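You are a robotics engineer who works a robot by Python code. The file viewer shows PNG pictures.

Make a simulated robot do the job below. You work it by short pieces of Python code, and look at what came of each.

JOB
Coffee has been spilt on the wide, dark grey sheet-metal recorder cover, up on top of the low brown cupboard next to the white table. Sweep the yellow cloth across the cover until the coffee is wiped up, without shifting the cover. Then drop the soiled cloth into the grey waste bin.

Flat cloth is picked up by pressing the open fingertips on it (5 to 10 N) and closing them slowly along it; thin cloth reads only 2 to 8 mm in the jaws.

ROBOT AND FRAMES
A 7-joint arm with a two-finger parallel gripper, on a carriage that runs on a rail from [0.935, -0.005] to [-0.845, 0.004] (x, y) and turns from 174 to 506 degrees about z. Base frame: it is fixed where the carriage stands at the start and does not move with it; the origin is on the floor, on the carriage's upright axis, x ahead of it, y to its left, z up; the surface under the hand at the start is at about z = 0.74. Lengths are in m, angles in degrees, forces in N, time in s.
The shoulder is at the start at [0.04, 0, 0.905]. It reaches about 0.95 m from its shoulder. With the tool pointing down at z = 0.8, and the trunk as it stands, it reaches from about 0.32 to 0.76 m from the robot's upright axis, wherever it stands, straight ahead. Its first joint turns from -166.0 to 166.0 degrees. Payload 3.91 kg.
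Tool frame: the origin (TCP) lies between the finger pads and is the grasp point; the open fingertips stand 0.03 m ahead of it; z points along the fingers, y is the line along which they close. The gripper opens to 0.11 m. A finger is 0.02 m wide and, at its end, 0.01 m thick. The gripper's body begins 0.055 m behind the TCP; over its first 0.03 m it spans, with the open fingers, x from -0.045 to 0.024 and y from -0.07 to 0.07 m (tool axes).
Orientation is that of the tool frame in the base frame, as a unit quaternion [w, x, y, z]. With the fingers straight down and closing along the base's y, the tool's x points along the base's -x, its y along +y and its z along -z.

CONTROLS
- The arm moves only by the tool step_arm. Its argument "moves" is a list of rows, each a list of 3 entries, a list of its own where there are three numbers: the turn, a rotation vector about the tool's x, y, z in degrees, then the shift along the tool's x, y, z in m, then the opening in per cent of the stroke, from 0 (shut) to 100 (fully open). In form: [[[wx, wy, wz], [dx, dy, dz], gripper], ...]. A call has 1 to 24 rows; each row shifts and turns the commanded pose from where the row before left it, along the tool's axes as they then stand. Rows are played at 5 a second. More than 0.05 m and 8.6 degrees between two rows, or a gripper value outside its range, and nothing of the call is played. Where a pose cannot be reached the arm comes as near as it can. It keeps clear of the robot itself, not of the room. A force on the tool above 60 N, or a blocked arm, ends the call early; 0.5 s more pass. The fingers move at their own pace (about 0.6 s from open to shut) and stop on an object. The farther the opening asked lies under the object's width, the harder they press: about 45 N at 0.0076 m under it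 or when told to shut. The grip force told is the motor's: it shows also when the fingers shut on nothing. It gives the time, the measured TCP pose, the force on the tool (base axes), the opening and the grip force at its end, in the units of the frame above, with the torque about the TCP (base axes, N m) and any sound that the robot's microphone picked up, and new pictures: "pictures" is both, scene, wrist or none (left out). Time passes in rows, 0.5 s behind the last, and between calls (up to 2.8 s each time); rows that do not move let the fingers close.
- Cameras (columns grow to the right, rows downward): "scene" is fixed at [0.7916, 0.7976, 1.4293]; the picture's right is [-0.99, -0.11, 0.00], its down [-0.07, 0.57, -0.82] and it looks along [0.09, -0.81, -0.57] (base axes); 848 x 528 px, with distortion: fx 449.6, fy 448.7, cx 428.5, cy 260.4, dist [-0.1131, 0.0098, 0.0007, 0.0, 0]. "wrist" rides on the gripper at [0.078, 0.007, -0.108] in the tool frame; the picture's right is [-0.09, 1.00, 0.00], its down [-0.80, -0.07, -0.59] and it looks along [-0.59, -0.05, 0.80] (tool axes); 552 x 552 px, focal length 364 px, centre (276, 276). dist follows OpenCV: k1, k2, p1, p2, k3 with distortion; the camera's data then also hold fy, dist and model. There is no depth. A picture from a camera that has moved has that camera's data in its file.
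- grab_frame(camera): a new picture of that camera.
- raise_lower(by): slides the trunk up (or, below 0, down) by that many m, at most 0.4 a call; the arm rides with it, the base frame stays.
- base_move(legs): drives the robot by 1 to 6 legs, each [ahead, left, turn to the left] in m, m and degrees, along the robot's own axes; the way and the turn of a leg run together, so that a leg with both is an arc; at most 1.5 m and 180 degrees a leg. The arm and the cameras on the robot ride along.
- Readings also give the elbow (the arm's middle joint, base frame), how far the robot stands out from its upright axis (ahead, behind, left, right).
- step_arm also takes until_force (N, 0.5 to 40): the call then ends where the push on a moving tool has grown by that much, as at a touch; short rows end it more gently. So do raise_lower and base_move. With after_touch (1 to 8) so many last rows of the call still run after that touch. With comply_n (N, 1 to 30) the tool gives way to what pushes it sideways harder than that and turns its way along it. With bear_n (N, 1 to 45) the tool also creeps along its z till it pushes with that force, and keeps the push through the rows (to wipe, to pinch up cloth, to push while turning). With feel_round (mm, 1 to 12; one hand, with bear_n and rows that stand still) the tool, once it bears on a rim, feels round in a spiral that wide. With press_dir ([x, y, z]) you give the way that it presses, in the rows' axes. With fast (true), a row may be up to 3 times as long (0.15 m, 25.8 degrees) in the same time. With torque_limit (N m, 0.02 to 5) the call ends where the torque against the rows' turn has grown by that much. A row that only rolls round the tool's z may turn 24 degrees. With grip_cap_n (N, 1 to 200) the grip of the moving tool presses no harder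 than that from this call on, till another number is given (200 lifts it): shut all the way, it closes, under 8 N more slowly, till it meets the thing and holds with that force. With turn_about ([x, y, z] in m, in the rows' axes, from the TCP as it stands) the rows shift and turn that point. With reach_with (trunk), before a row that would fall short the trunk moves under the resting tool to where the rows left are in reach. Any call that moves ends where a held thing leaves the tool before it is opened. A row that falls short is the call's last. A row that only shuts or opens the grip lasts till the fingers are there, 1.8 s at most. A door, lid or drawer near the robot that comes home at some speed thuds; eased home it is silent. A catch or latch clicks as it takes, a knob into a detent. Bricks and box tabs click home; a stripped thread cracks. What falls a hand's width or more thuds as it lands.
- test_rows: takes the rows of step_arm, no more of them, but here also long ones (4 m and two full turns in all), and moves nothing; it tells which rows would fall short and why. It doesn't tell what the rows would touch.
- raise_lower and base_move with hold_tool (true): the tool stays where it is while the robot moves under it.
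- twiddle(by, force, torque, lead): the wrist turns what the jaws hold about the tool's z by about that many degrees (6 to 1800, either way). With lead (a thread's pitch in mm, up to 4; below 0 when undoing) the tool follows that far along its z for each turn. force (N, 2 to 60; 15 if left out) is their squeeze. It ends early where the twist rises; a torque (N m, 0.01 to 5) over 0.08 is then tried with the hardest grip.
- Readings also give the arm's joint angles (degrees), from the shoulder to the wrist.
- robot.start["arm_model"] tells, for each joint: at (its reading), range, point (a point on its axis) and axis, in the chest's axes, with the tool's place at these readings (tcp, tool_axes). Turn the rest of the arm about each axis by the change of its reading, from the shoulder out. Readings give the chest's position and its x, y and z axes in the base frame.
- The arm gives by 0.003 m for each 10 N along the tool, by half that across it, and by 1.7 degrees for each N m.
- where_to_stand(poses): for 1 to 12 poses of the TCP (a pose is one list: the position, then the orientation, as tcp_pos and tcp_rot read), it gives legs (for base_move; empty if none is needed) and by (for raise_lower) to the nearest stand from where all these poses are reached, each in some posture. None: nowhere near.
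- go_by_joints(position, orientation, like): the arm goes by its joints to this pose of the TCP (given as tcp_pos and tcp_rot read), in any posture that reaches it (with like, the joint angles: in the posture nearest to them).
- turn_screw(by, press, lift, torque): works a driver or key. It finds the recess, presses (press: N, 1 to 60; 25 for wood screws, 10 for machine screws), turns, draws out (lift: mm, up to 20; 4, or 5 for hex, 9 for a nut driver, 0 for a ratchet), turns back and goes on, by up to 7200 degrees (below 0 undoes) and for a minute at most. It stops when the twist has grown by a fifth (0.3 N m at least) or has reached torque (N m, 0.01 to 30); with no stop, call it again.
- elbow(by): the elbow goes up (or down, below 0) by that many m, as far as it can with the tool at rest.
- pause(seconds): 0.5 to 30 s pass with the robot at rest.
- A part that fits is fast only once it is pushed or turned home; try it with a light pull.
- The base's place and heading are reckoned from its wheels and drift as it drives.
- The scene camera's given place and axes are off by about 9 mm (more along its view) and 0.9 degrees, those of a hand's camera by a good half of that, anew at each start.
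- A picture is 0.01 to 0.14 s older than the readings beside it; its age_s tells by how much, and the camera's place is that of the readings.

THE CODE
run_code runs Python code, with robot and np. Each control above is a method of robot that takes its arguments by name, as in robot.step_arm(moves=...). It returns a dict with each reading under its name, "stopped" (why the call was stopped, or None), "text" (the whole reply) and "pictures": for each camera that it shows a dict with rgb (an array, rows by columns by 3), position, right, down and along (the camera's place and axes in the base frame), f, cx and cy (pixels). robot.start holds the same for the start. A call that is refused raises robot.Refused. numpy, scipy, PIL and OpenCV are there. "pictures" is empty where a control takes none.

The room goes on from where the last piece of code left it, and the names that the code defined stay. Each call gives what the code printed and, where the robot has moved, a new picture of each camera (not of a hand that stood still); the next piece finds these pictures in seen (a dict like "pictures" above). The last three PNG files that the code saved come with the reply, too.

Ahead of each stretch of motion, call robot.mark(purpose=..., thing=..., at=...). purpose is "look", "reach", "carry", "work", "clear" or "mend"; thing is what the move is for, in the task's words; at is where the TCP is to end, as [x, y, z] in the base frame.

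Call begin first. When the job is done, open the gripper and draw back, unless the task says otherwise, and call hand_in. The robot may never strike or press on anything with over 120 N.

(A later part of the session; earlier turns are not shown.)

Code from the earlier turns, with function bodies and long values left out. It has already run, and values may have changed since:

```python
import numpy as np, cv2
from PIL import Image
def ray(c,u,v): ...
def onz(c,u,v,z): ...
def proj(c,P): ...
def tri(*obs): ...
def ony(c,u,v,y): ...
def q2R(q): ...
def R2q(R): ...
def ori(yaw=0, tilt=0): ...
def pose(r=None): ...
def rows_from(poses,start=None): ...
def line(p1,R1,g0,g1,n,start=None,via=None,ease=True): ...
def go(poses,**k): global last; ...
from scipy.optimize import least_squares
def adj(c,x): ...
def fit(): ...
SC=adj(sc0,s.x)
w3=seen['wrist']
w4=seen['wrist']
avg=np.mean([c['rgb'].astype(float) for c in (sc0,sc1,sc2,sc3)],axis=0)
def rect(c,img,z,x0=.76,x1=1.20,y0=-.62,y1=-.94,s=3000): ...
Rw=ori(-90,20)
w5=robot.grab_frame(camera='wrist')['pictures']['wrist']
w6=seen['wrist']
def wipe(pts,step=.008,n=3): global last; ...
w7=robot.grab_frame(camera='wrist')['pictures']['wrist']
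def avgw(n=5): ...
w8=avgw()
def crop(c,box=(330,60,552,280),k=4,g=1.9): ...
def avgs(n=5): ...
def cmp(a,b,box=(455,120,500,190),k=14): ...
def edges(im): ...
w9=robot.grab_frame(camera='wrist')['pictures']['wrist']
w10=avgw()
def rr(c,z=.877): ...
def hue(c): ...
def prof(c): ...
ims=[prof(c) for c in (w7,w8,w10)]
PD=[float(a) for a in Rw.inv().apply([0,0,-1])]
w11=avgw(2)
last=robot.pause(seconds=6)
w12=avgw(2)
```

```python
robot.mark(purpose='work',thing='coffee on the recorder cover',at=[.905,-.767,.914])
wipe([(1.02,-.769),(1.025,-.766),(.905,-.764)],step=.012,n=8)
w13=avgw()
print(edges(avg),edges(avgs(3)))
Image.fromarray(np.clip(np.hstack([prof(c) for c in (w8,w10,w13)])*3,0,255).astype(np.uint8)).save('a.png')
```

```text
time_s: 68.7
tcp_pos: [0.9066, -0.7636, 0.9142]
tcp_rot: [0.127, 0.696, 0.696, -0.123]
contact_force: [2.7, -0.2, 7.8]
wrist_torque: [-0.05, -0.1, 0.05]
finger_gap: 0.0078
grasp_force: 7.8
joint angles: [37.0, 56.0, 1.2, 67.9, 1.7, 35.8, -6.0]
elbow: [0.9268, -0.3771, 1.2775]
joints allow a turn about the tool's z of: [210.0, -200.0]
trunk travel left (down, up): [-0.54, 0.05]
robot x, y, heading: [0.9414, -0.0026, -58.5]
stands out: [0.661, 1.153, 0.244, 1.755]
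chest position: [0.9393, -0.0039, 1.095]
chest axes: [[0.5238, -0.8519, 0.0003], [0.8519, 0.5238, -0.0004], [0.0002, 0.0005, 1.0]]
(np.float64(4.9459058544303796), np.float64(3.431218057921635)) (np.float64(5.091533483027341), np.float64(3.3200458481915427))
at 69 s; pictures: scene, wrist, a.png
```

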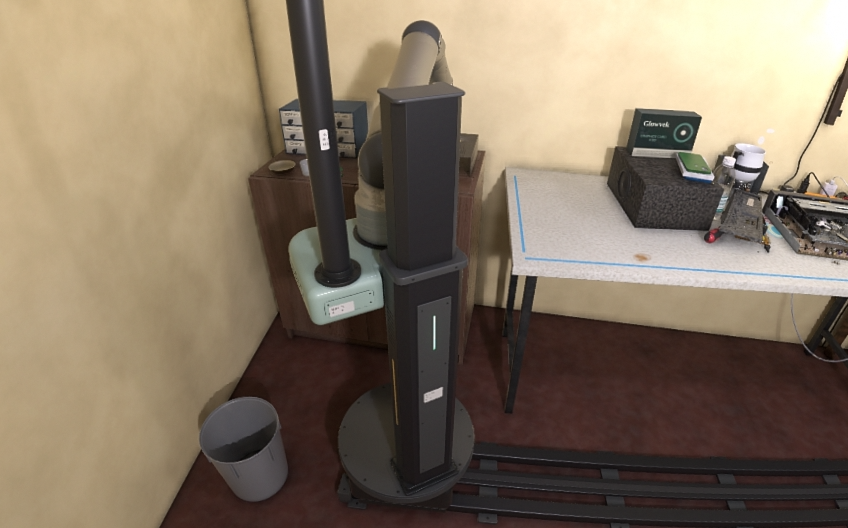

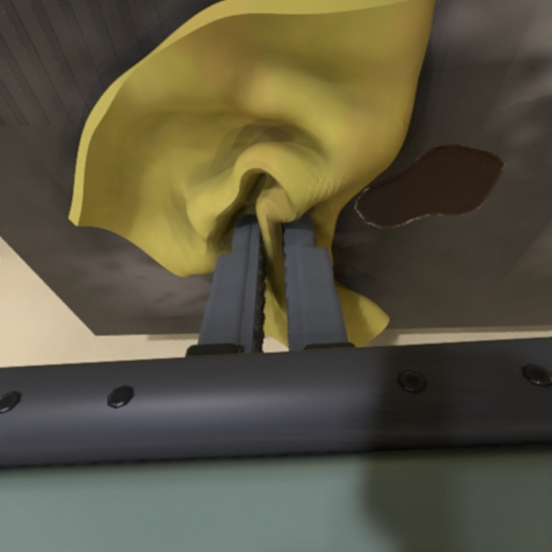

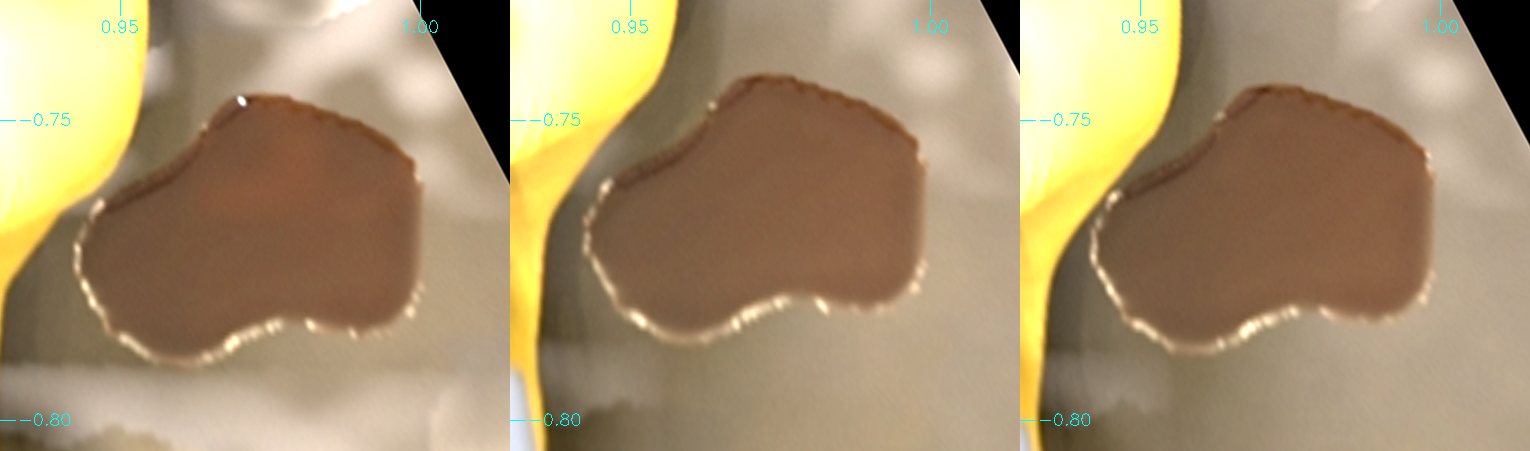

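```python
robot.mark(purpose='work',thing='coffee on the recorder cover',at=[.895,-.735,.914])
wipe([(.90,-.785),(.91,-.80),(.93,-.805),(1.03,-.808),(1.052,-.795),(1.06,-.77),(1.052,-.746),(1.03,-.735),(.895,-.732)],step=.017,n=7)
w14=avgw()
print(edges(avg),edges(avgs(3)))
Image.fromarray(rect(w14,w14['rgb'],.878)).save('b.png')
```

```text
time_s: 74.0
tcp_pos: [0.8954, -0.733, 0.9143]
tcp_rot: [0.126, 0.697, 0.695, -0.123]
contact_force: [2.1, -0.6, 8.4]
wrist_torque: [-0.1, -0.08, 0.05]
finger_gap: 0.0078
grasp_force: 8.1
joint angles: [38.9, 51.6, 2.2, 76.9, 1.4, 31.3, -7.2]
elbow: [0.9219, -0.3583, 1.3026]
joints allow a turn about the tool's z of: [220.0, -200.0]
trunk travel left (down, up): [-0.54, 0.05]
robot x, y, heading: [0.9414, -0.0026, -58.5]
stands out: [0.629, 1.153, 0.244, 1.755]
chest position: [0.9394, -0.0039, 1.095]
chest axes: [[0.5238, -0.8519, 0.0003], [0.8519, 0.5238, -0.0005], [0.0003, 0.0005, 1.0]]
(np.float64(4.9459058544303796), np.float64(3.431218057921635)) (np.float64(5.132085420511468), np.float64(3.3273485902136795))
at 74 s; pictures: scene, wrist, b.png
```

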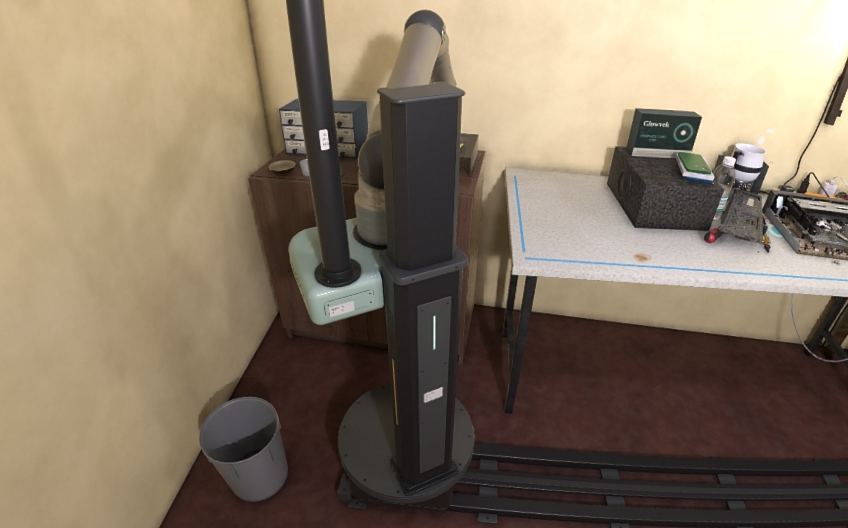

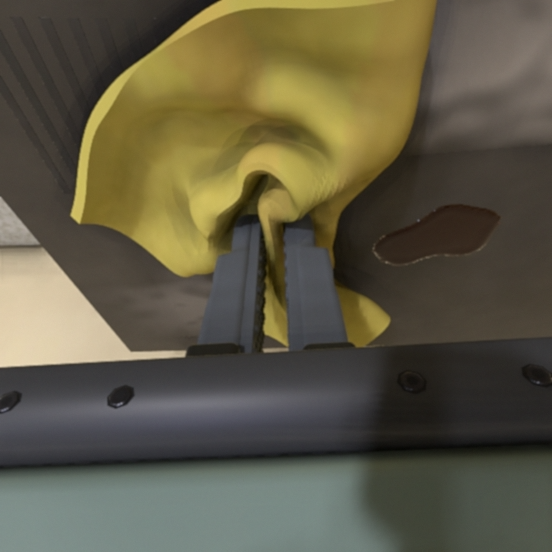

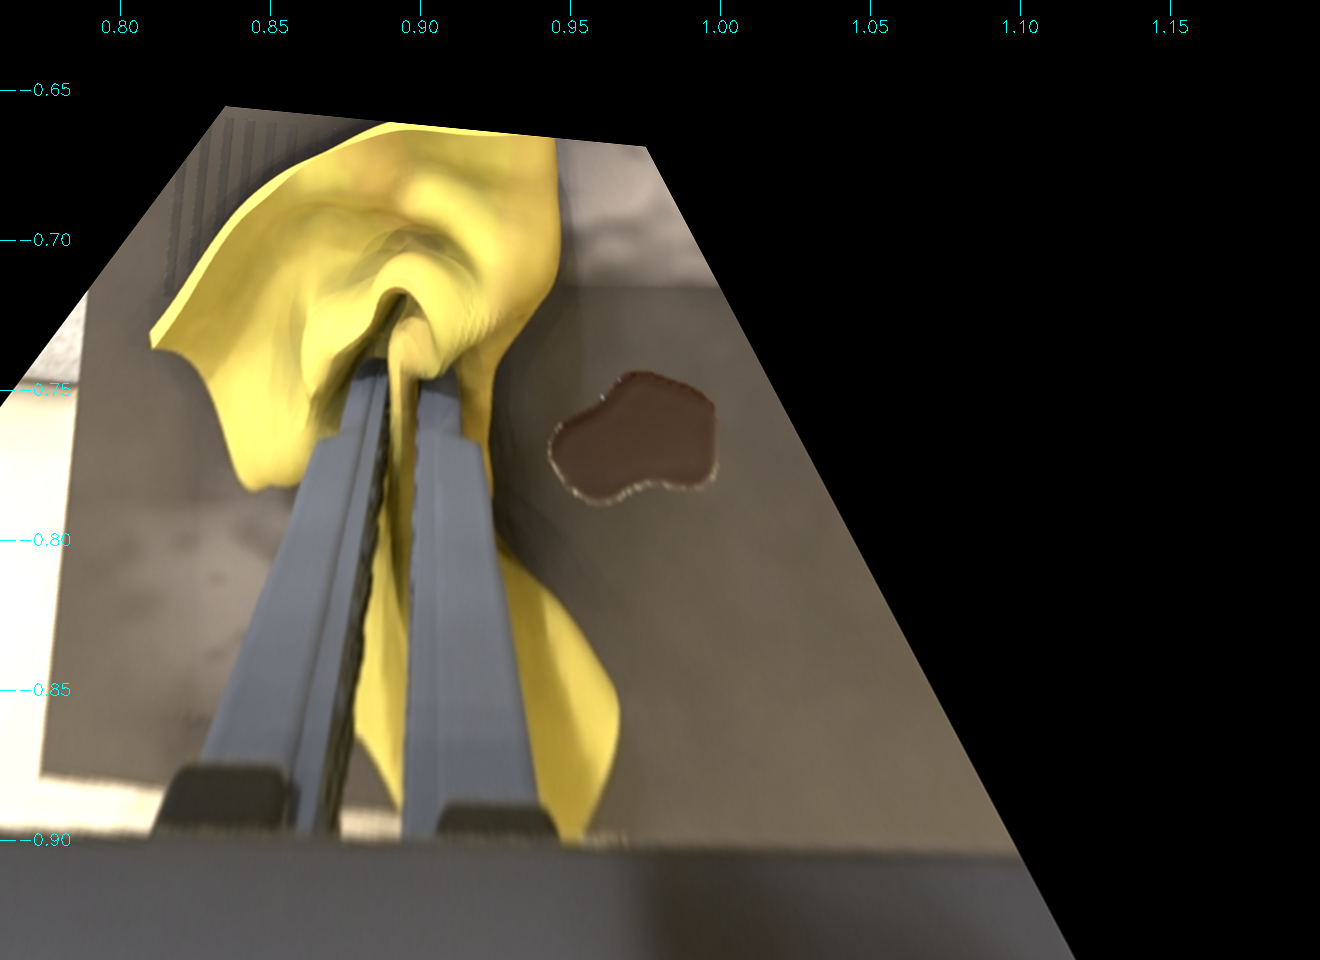

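```python
for n,c in [('w8',w8),('w10',w10),('w13',w13),('w14',w14)]:
    r=prof(c)
    m=((r[...,0]/(r[...,1]+.01))>1.26)&(r[...,0]<70); m=cv2.morphologyEx(m.astype(np.uint8),cv2.MORPH_OPEN,np.ones((9,9)))
    ys,xs=np.nonzero(m[:,300:340]); b=ys.max()
    i=r[b-55:b-25,300:340].mean((0,1)); o=r[b+30:b+55,300:340].mean((0,1))
    print(n,m.sum()/3600,i,o,i/o)
a=rect(w4,np.asarray(w4['rgb'],float)*1.4,.878)
Image.fromarray(a).save('a.png')
Image.fromarray(crop(w14,(340,130,552,330),6,2.4)).save('b.png')
```

```text
w8 17.80027777777778 [44.0542 31.1721 21.8075] [58.9025 51.617  41.64  ] [0.7479 0.6039 0.5237]
w10 16.991666666666667 [47.2325 33.8917 24.1358] [59.5235 52.8485 43.3505] [0.7935 0.6413 0.5568]
w13 17.163888888888888 [46.1121 32.7667 23.0667] [59.4985 53.27   45.265 ] [0.775  0.6151 0.5096]
w14 16.426111111111112 [51.42   39.3004 29.1904] [57.9835 51.5535 41.973 ] [0.8868 0.7623 0.6955]
at 74 s; pictures: a.png, b.png
```

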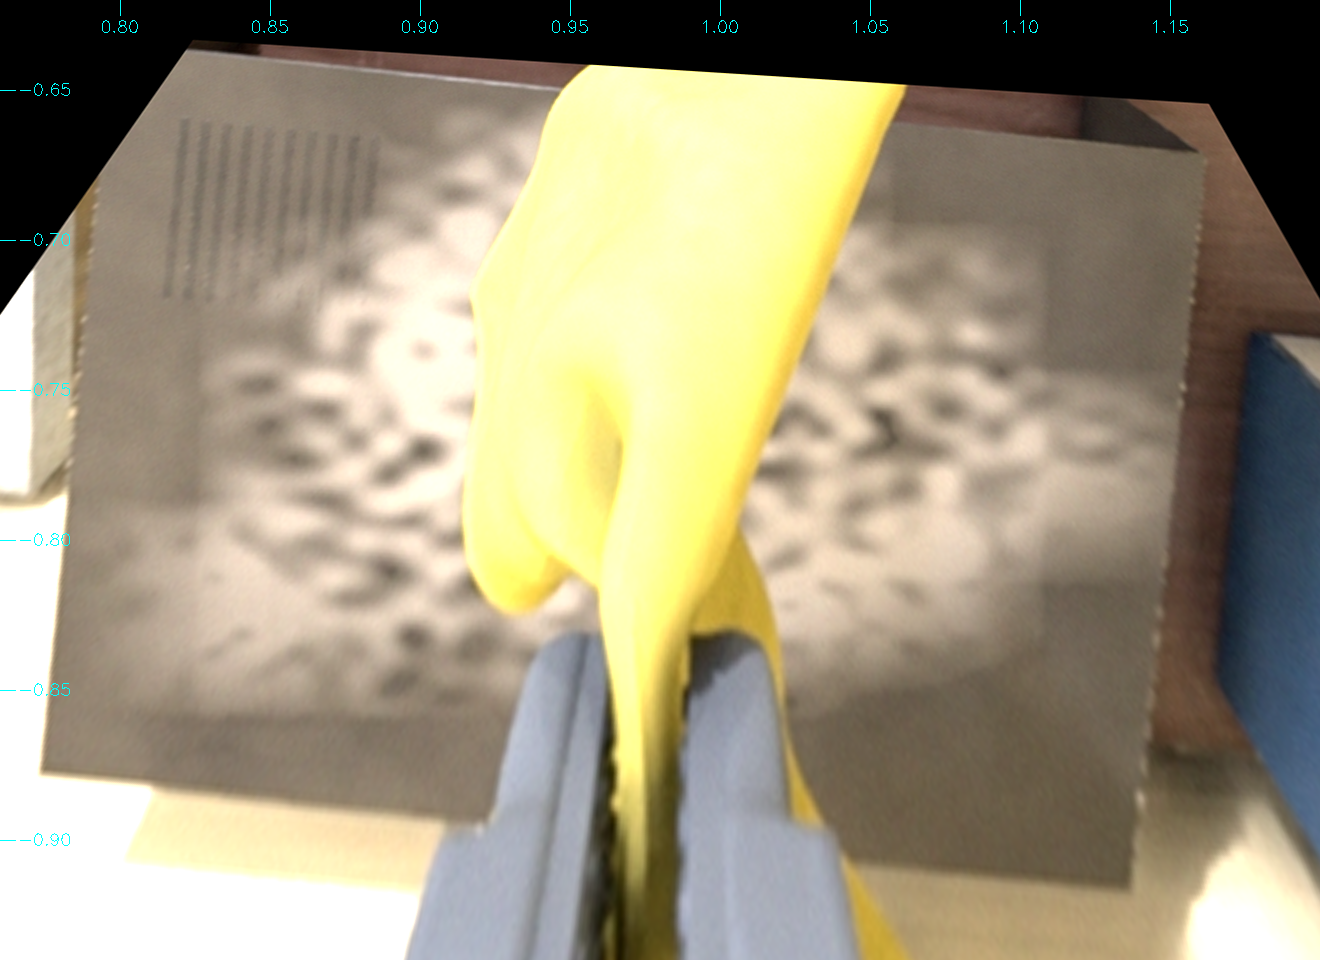

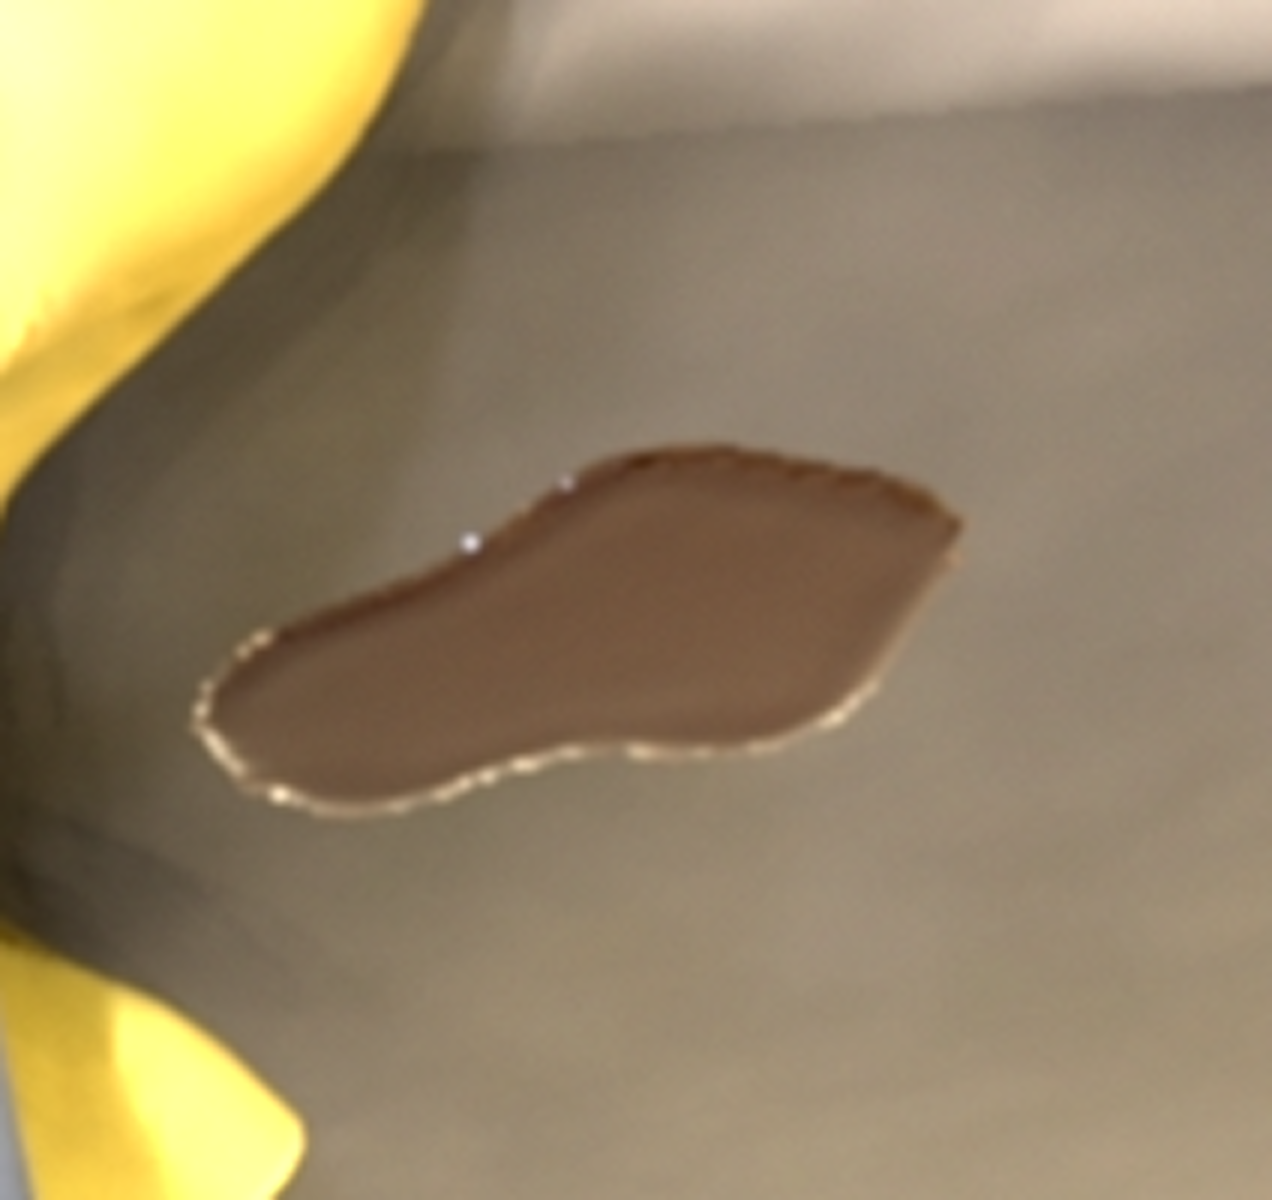

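```python
path=[(.86,-.745),(.838,-.77),(.832,-.80),(.845,-.818),(1.09,-.812),(1.11,-.803),(1.11,-.79),(1.09,-.783),(.85,-.783),(.83,-.775),(.83,-.762),(.85,-.755),(1.095,-.757),(1.115,-.749),(1.115,-.736),(1.095,-.728),(.855,-.725),(.835,-.716),(.836,-.70),(.86,-.688),(1.10,-.703)]
tst=[(np.array([x,y,.914]),Rw,0) for x,y in path]
print(robot.test_rows(moves=rows_from(tst))['text'])
```

```text
every row is in reach
at 74 s; pictures: scene, wrist
```

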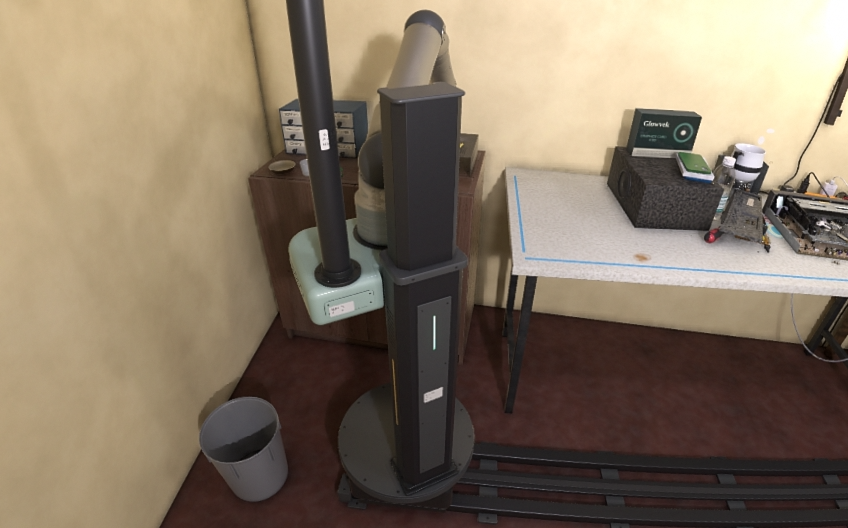

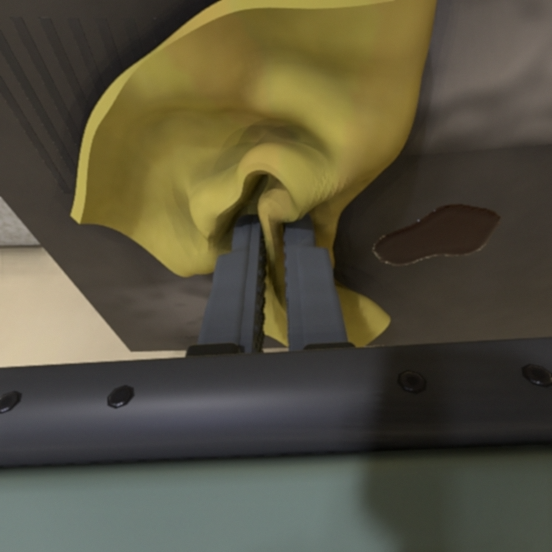

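```python
robot.mark(purpose='work',thing='coffee on the recorder cover',at=[1.10,-.703,.914])
looks=[]
for seg in (path[:7],path[7:15],path[15:]):
    wipe(seg,step=.019,n=6)
    looks.append(avgw(2)); e=edges(avgs(2)); print('edges',e)
    if last['stopped'] or last['finger_gap']<.004 or abs(e[0]-5.1)>.5 or abs(e[1]-3.35)>.6: break
for i,c in enumerate(looks): Image.fromarray(rect(c,c['rgb'],.878,s=2400)).save('l%d.png'%i)
```

```text
time_s: 78.9
tcp_pos: [1.1072, -0.7917, 0.9144]
tcp_rot: [0.126, 0.697, 0.695, -0.125]
contact_force: [-0.3, -2.4, 6.2]
wrist_torque: [-0.12, 0.03, 0.04]
finger_gap: 0.0077
grasp_force: 8.2
joint angles: [17.6, 63.2, -4.1, 53.2, -1.2, 43.7, 13.7]
elbow: [1.0452, -0.3868, 1.2317]
joints allow a turn about the tool's z of: [180.0, -210.0]
trunk travel left (down, up): [-0.54, 0.05]
robot x, y, heading: [0.9414, -0.0026, -58.5]
stands out: [0.789, 1.153, 0.243, 1.755]
chest position: [0.939, -0.0042, 1.095]
chest axes: [[0.5238, -0.8519, 0.0003], [0.8519, 0.5238, 0.0], [-0.0002, 0.0002, 1.0]]
edges (np.float64(5.128624975340304), np.float64(3.346626346626346))
time_s: 84.1
tcp_pos: [1.1165, -0.7352, 0.9145]
tcp_rot: [0.125, 0.697, 0.695, -0.125]
contact_force: [-2.8, -0.8, 6.8]
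wrist_torque: [-0.04, 0.03, -0.01]
finger_gap: 0.0077
grasp_force: 7.8
joint angles: [14.1, 54.3, -6.3, 71.9, -0.2, 34.3, 15.1]
elbow: [1.0575, -0.3557, 1.2867]
joints allow a turn about the tool's z of: [190.0, -220.0]
trunk travel left (down, up): [-0.54, 0.05]
robot x, y, heading: [0.9414, -0.0026, -58.5]
stands out: [0.746, 1.153, 0.243, 1.755]
chest position: [0.939, -0.0041, 1.095]
chest axes: [[0.5237, -0.8519, 0.0004], [0.8519, 0.5237, -0.0001], [-0.0001, 0.0004, 1.0]]
edges (np.float64(5.135422826729747), np.float64(3.3188654102417674))
time_s: 89.4
tcp_pos: [1.0981, -0.7017, 0.9154]
tcp_rot: [0.123, 0.697, 0.695, -0.124]
contact_force: [-1.9, -0.3, 5.7]
wrist_torque: [-0.01, 0.01, 0.02]
finger_gap: 0.0077
grasp_force: 7.6
joint angles: [13.8, 49.3, -7.3, 82.0, 1.3, 29.3, 13.2]
elbow: [1.0493, -0.3378, 1.3145]
joints allow a turn about the tool's z of: [200.0, -230.0]
trunk travel left (down, up): [-0.54, 0.05]
robot x, y, heading: [0.9413, -0.0026, -58.5]
stands out: [0.709, 1.153, 0.243, 1.755]
chest position: [0.9389, -0.004, 1.095]
chest axes: [[0.5237, -0.8519, 0.0004], [0.8519, 0.5237, 0.0], [-0.0002, 0.0004, 1.0]]
edges (np.float64(5.171794871794873), np.float64(3.338718874738644))
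at 90 s; pictures: scene, wrist, l0.png, l1.png, l2.png
```

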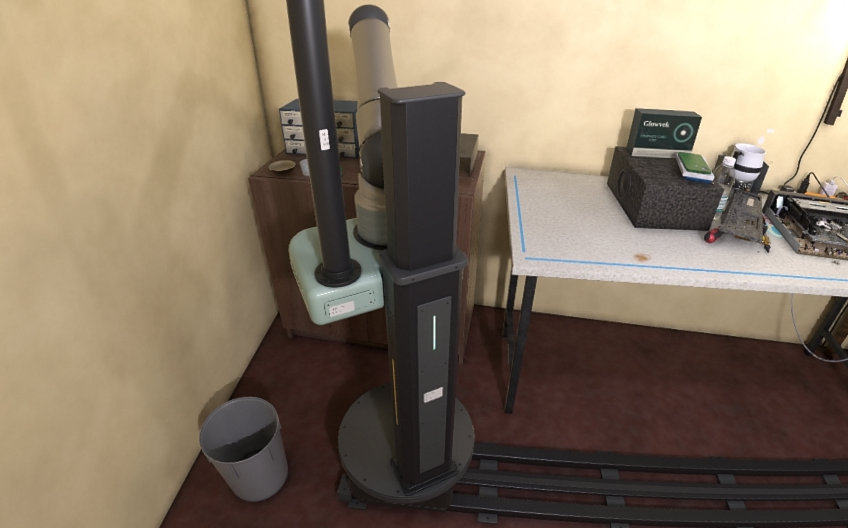

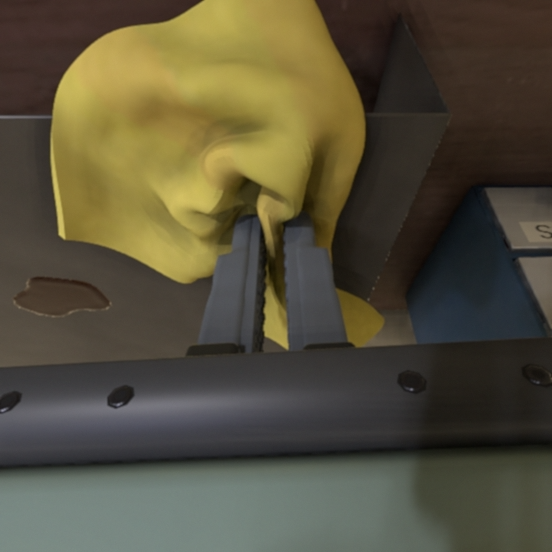

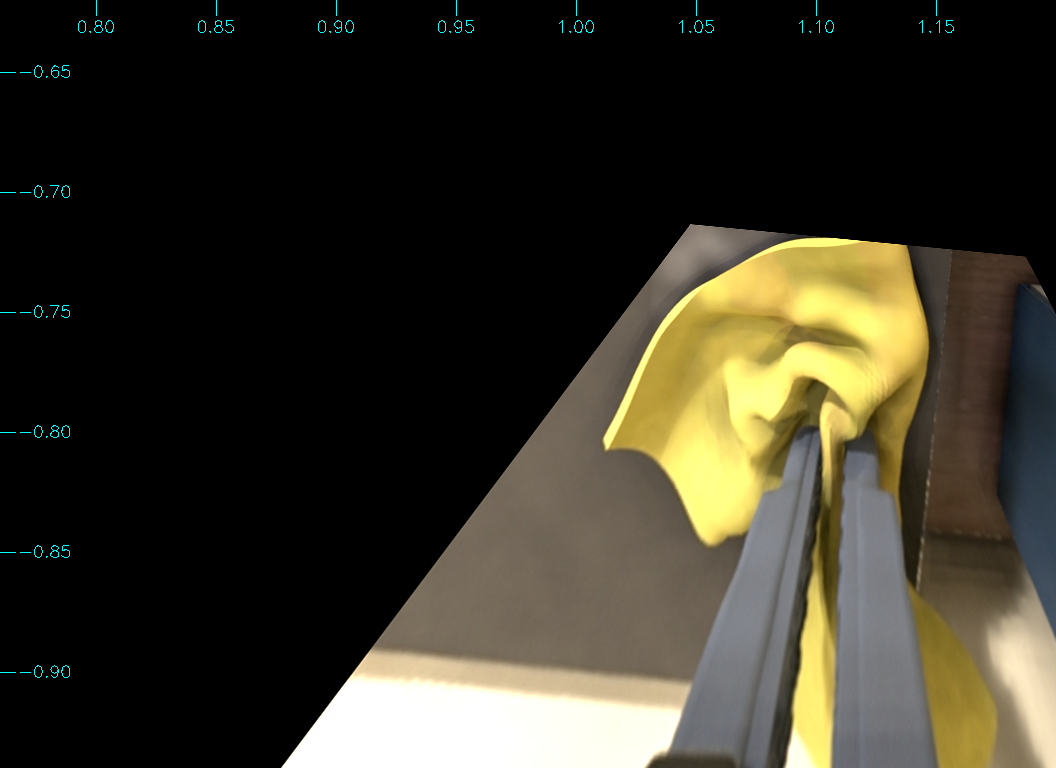

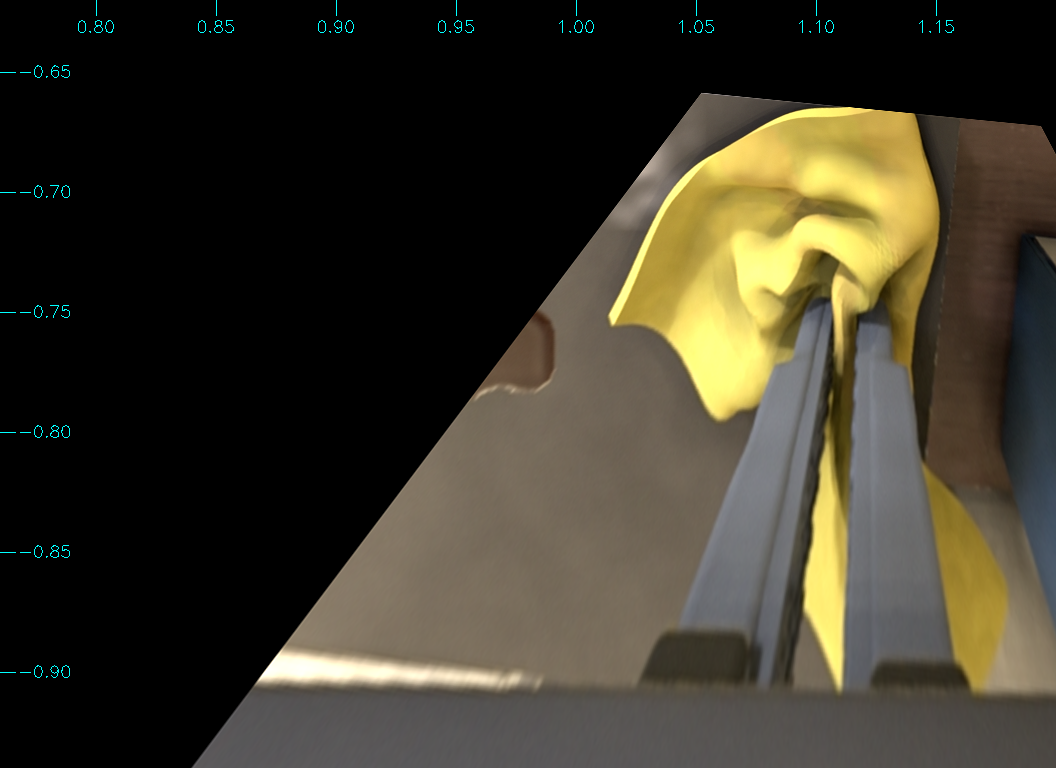

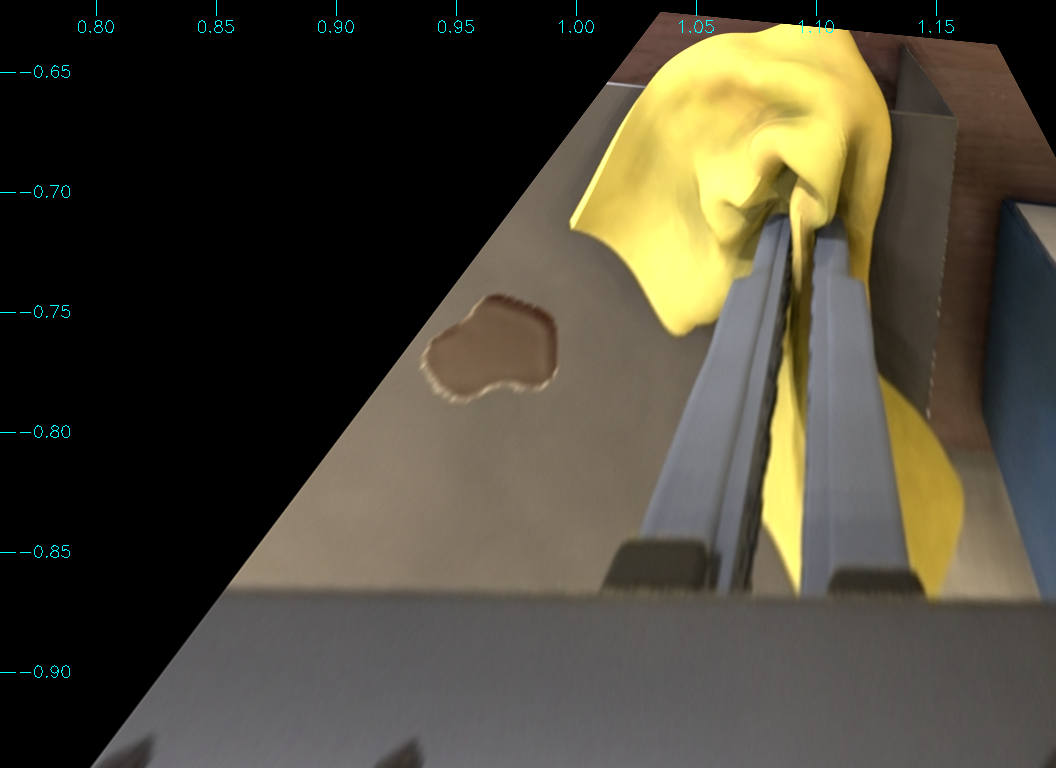

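```python
w15=avgw(12)
def enh(c,lo=45,hi=85):
    r=rect(c,np.asarray(c['rgb'],float)*2/1.6,.879,x0=.84,x1=1.08,y0=-.66,y1=-.88,s=3500)/2.
    return np.clip((r-np.array([lo,lo*.88,lo*.72]))/(hi-lo)*255,0,255).astype(np.uint8)
Image.fromarray(np.hstack([enh(w14),enh(w15)])).save('a.png')
Image.fromarray(np.hstack([crop(c,(290,130,420,290),5,1.8) for c in (w11,w12)])).save('b.png')
```

```text
at 90 s; pictures: a.png, b.png
```

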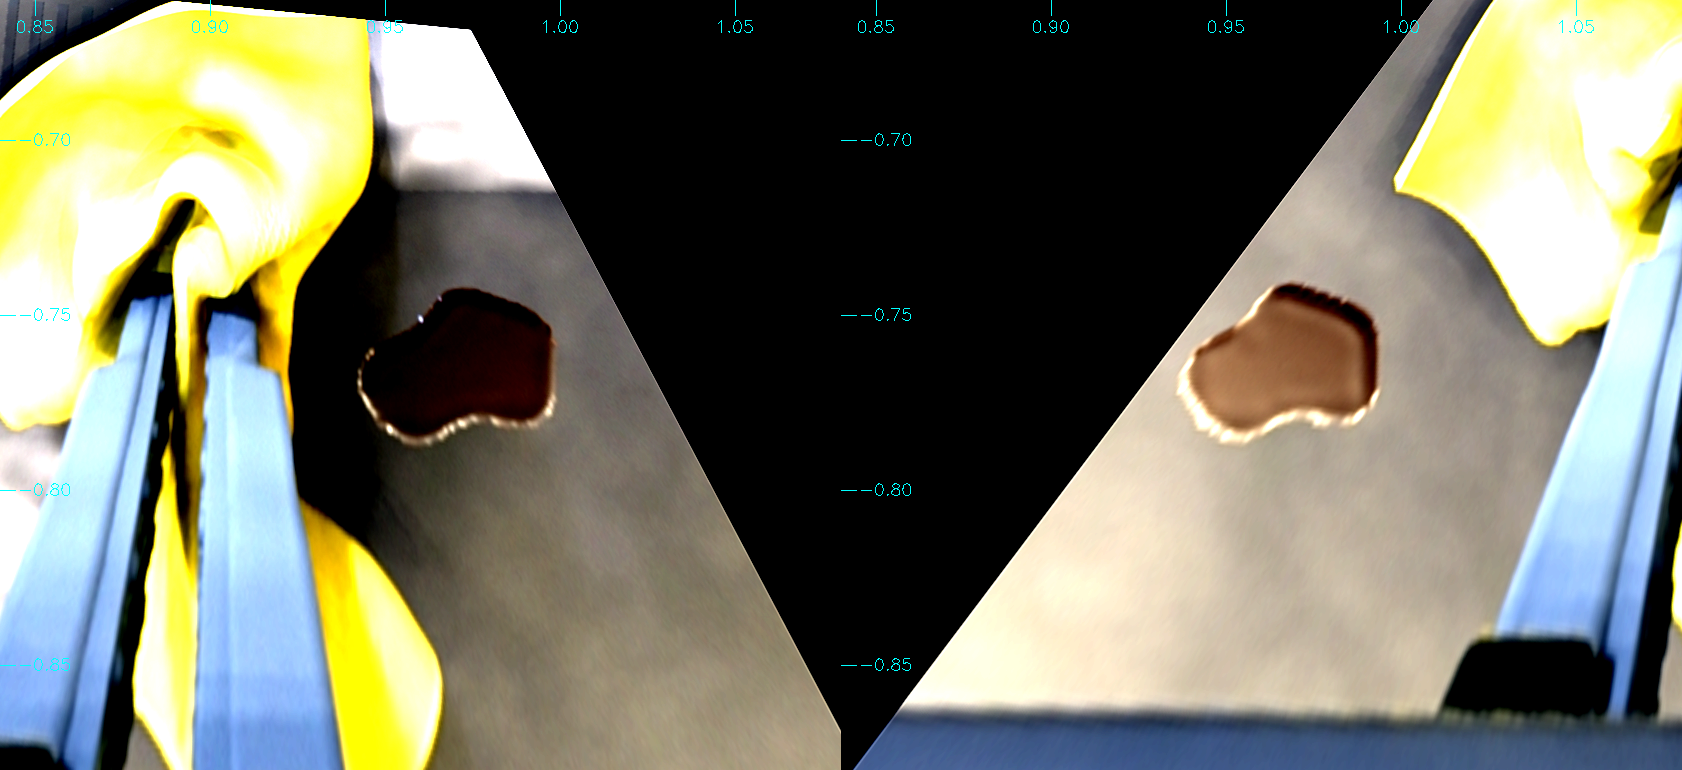

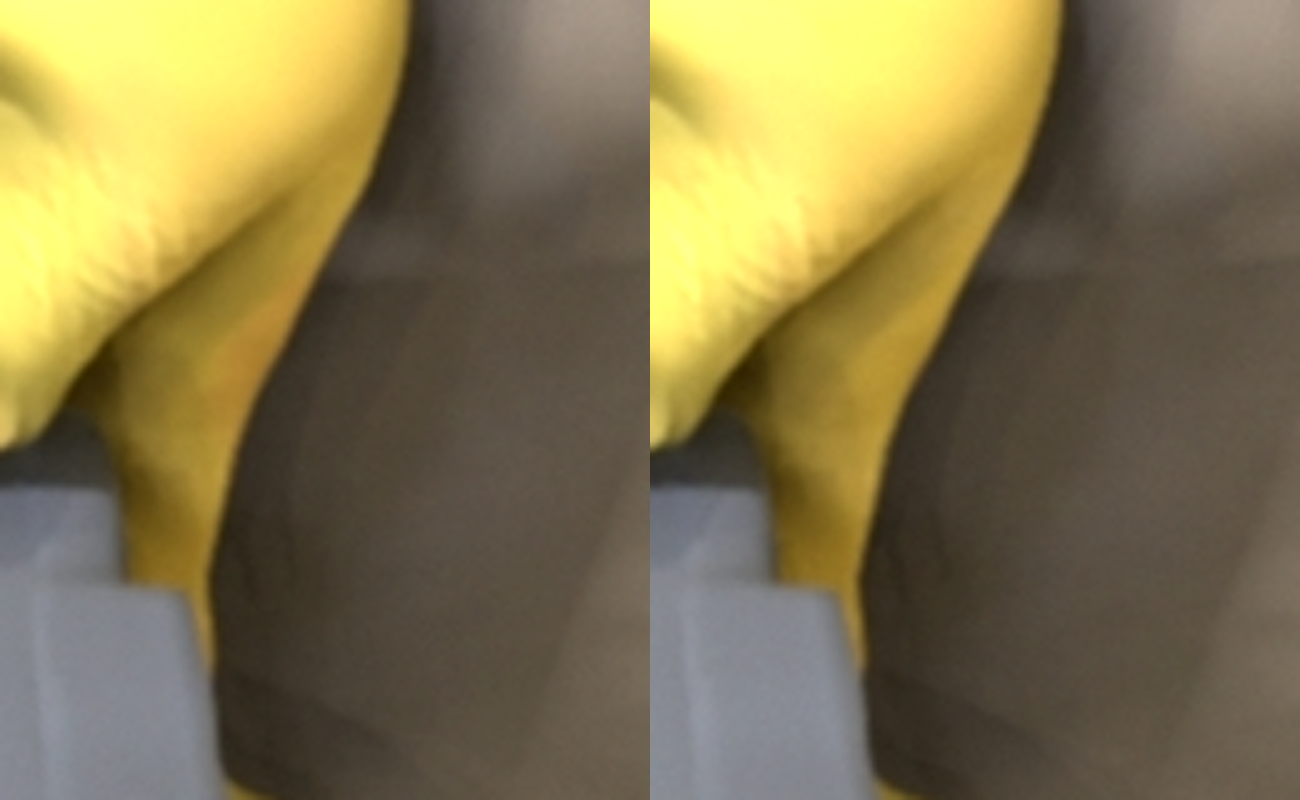

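```python
robot.mark(purpose='carry',thing='soiled yellow cloth',at=[1.425,.088,.35])
go(line([1.11,-.61,1.06],Rw,0,0,7,via=[1.10,-.70,1.03]))
w16=avgw(6)
Image.fromarray(rect(w16,w16['rgb'],.878)).save('a.png')
print(edges(avgs(3)))
```

```text
time_s: 91.4
tcp_pos: [1.1106, -0.6097, 1.0557]
tcp_rot: [0.123, 0.697, 0.695, -0.123]
contact_force: [-0.4, -0.4, 0.1]
wrist_torque: [0.01, -0.02, 0.04]
finger_gap: 0.0077
grasp_force: 7.6
joint angles: [7.1, 26.6, -10.2, 97.8, -1.6, 36.6, 17.4]
elbow: [1.0358, -0.2279, 1.416]
joints allow a turn about the tool's z of: [200.0, -230.0]
trunk travel left (down, up): [-0.54, 0.05]
robot x, y, heading: [0.9413, -0.0026, -58.5]
stands out: [0.637, 1.153, 0.243, 1.755]
chest position: [0.9394, -0.0051, 1.0949]
chest axes: [[0.5237, -0.8519, -0.0002], [0.8519, 0.5237, 0.0001], [0.0, -0.0002, 1.0]]
(np.float64(5.134946731553335), np.float64(3.355203045685278))
at 93 s; pictures: scene, wrist, a.png
```

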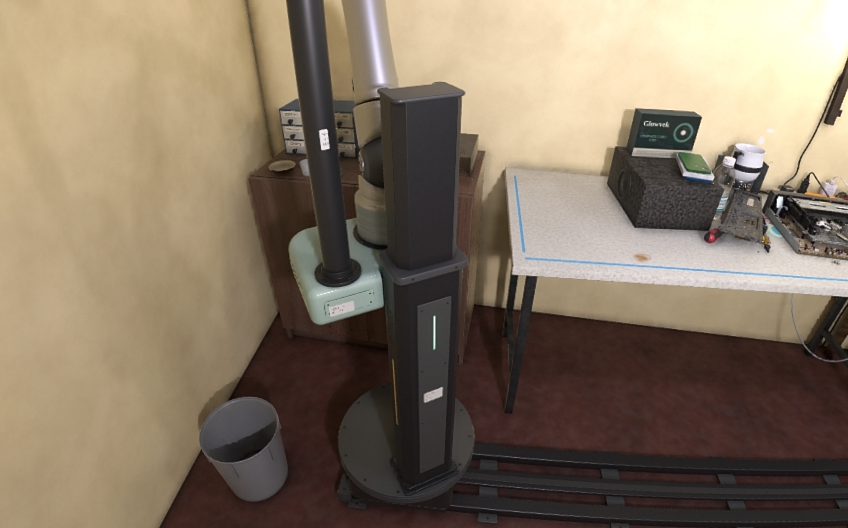

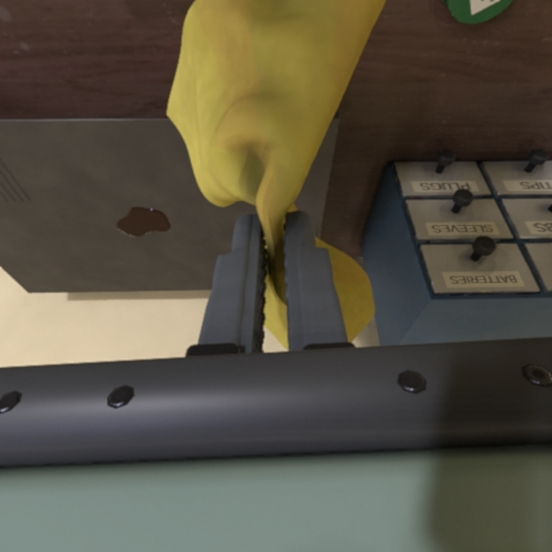

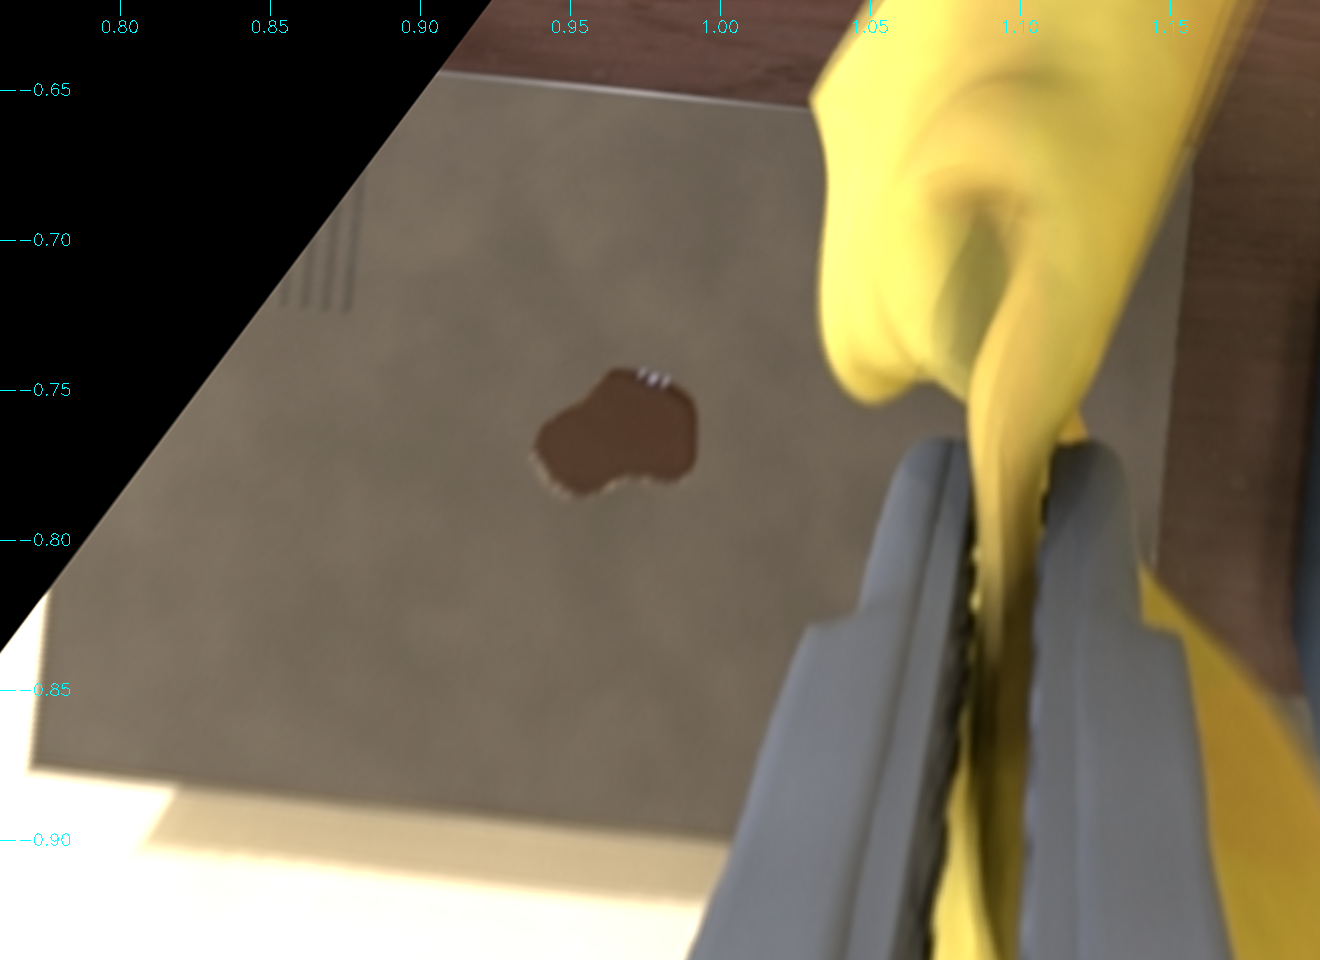

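```python
def mask(c,z):
    r=rect(c,np.asarray(c['rgb'],float)*2/1.6,z,x0=.925,x1=1.012,y0=-.73,y1=-.80,s=4000)/2.
    q=r[...,0]/(r[...,1]+.01); m=(q>(1.19 if c is w15 else 1.24))&(r[...,0]<90)&(r[...,0]>20)&(r[...,2]/(r[...,1]+.01)>.55)
    m=cv2.morphologyEx(m.astype(np.uint8),cv2.MORPH_OPEN,np.ones((7,7)))
    k,lab,st,cen=cv2.connectedComponentsWithStats(m); i=1+np.argmax(st[1:,4])
    return np.array([.925+cen[i,0]/4000,-.73-cen[i,1]/4000,z]),st[i,4]/1600
obs=[]
for c in (w8,w10,w13,w14,w15,w16):
    P,a=mask(c,.88); print(P,a); obs.append((c,*proj(c,P)))
print('patch',tri(*obs))
print('corner',tri((w4,100,251),(w5,161,222),(w6,102.5,329),(w8,101,333),(w13,96,335),(w14,131,351),(w16,28,292)))
print('corner2',tri((w4,408,254),(w7,390,330),(w11,522,326)))
print('bin',onz(w3,524,131,.29),onz(w3,505,143,.29))
Image.fromarray(crop(w3,(440,20,552,190),6,2.)).save('a.png')
```

```text
[ 0.9713 -0.7658  0.88  ] 16.72625
[ 0.9709 -0.7616  0.88  ] 16.103125
[ 0.9705 -0.7637  0.88  ] 16.19375
[ 0.9714 -0.7629  0.88  ] 15.86125
[ 0.9692 -0.7613  0.88  ] 15.95625
[ 0.9681 -0.7627  0.88  ] 15.58
patch (array([ 0.9698, -0.7611,  0.8817]), [0.002134933315797371, 0.0010606348958355821, 0.0006967090628150443, 0.0006670484639217681, 0.0013572240897351314, 0.0006660750076565675])
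corner (array([ 0.7768, -0.8713,  0.8823]), [0.0010545271820836168, 0.0003800233188598986, 0.0014528078886833651, 0.0011535684432441718, 0.0009395073573100148, 0.0011802793255584333, 0.0019385872578167006])
corner2 (array([ 1.1385, -0.9176,  0.8775]), [0.0010057627732490482, 0.0011171932564926722, 0.0015840203709178323])
bin [ 1.3823 -0.0142  0.29  ] [ 1.3946 -0.0619  0.29  ]
at 93 s; pictures: a.png
```

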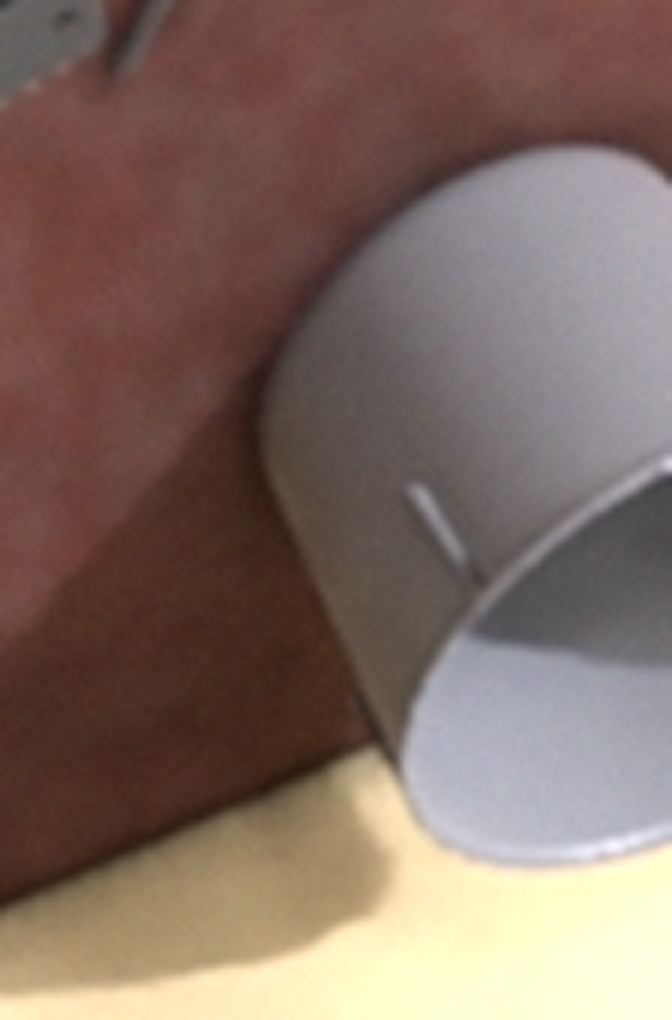

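```python
rs=[(180+u/7-.5,380+v/7-.5) for u,v in [(140,410),(200,272),(330,168),(480,120),(610,155),(686,270),(660,410),(550,512),(360,583),(215,552)]]
rw=[(440+u/6-.5,20+v/6-.5) for u,v in [(668,460),(560,525),(480,592),(420,690),(403,770),(440,845),(540,864),(668,835)]]
def res(x):
    return [np.linalg.norm(onz(c,*uv,x[2])[:2]-x[:2])-x[3] for c,L in((SC,rs),(w3,rw)) for uv in L]
sb=least_squares(res,[1.42,.09,.29,.117]);print(sb.x,np.abs(sb.fun).max())
B=sb.x
Rb=ori(15,20)
ps=line([B[0]-.005,B[1]-.002,.80],Rb,0,0,23,via=[1.42,-.40,1.07])
rows=rows_from(ps);print(max(np.linalg.norm(r[1]) for r in rows),max(np.linalg.norm(r[0]) for r in rows))
print(robot.test_rows(moves=rows)['text'])
print(np.array([p for p,_,_ in ps])[::2])
```

```text
[1.4478 0.0657 0.2638 0.1192] 0.0062358805092168346
0.04507246620932078 5.713039061911728
every row is in reach
[[ 1.1256 -0.5993  1.0562]
 [ 1.1631 -0.5706  1.056 ]
 [ 1.2072 -0.5314  1.0524]
 [ 1.2535 -0.4819  1.0436]
 [ 1.2984 -0.4225  1.0282]
 [ 1.3391 -0.3546  1.0057]
 [ 1.3734 -0.2801  0.9763]
 [ 1.4004 -0.2019  0.9413]
 [ 1.4198 -0.1237  0.9029]
 [ 1.4324 -0.05    0.864 ]
 [ 1.4395  0.0142  0.8284]
 [ 1.4428  0.0637  0.8   ]]
at 93 s; pictures: scene, wrist
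```

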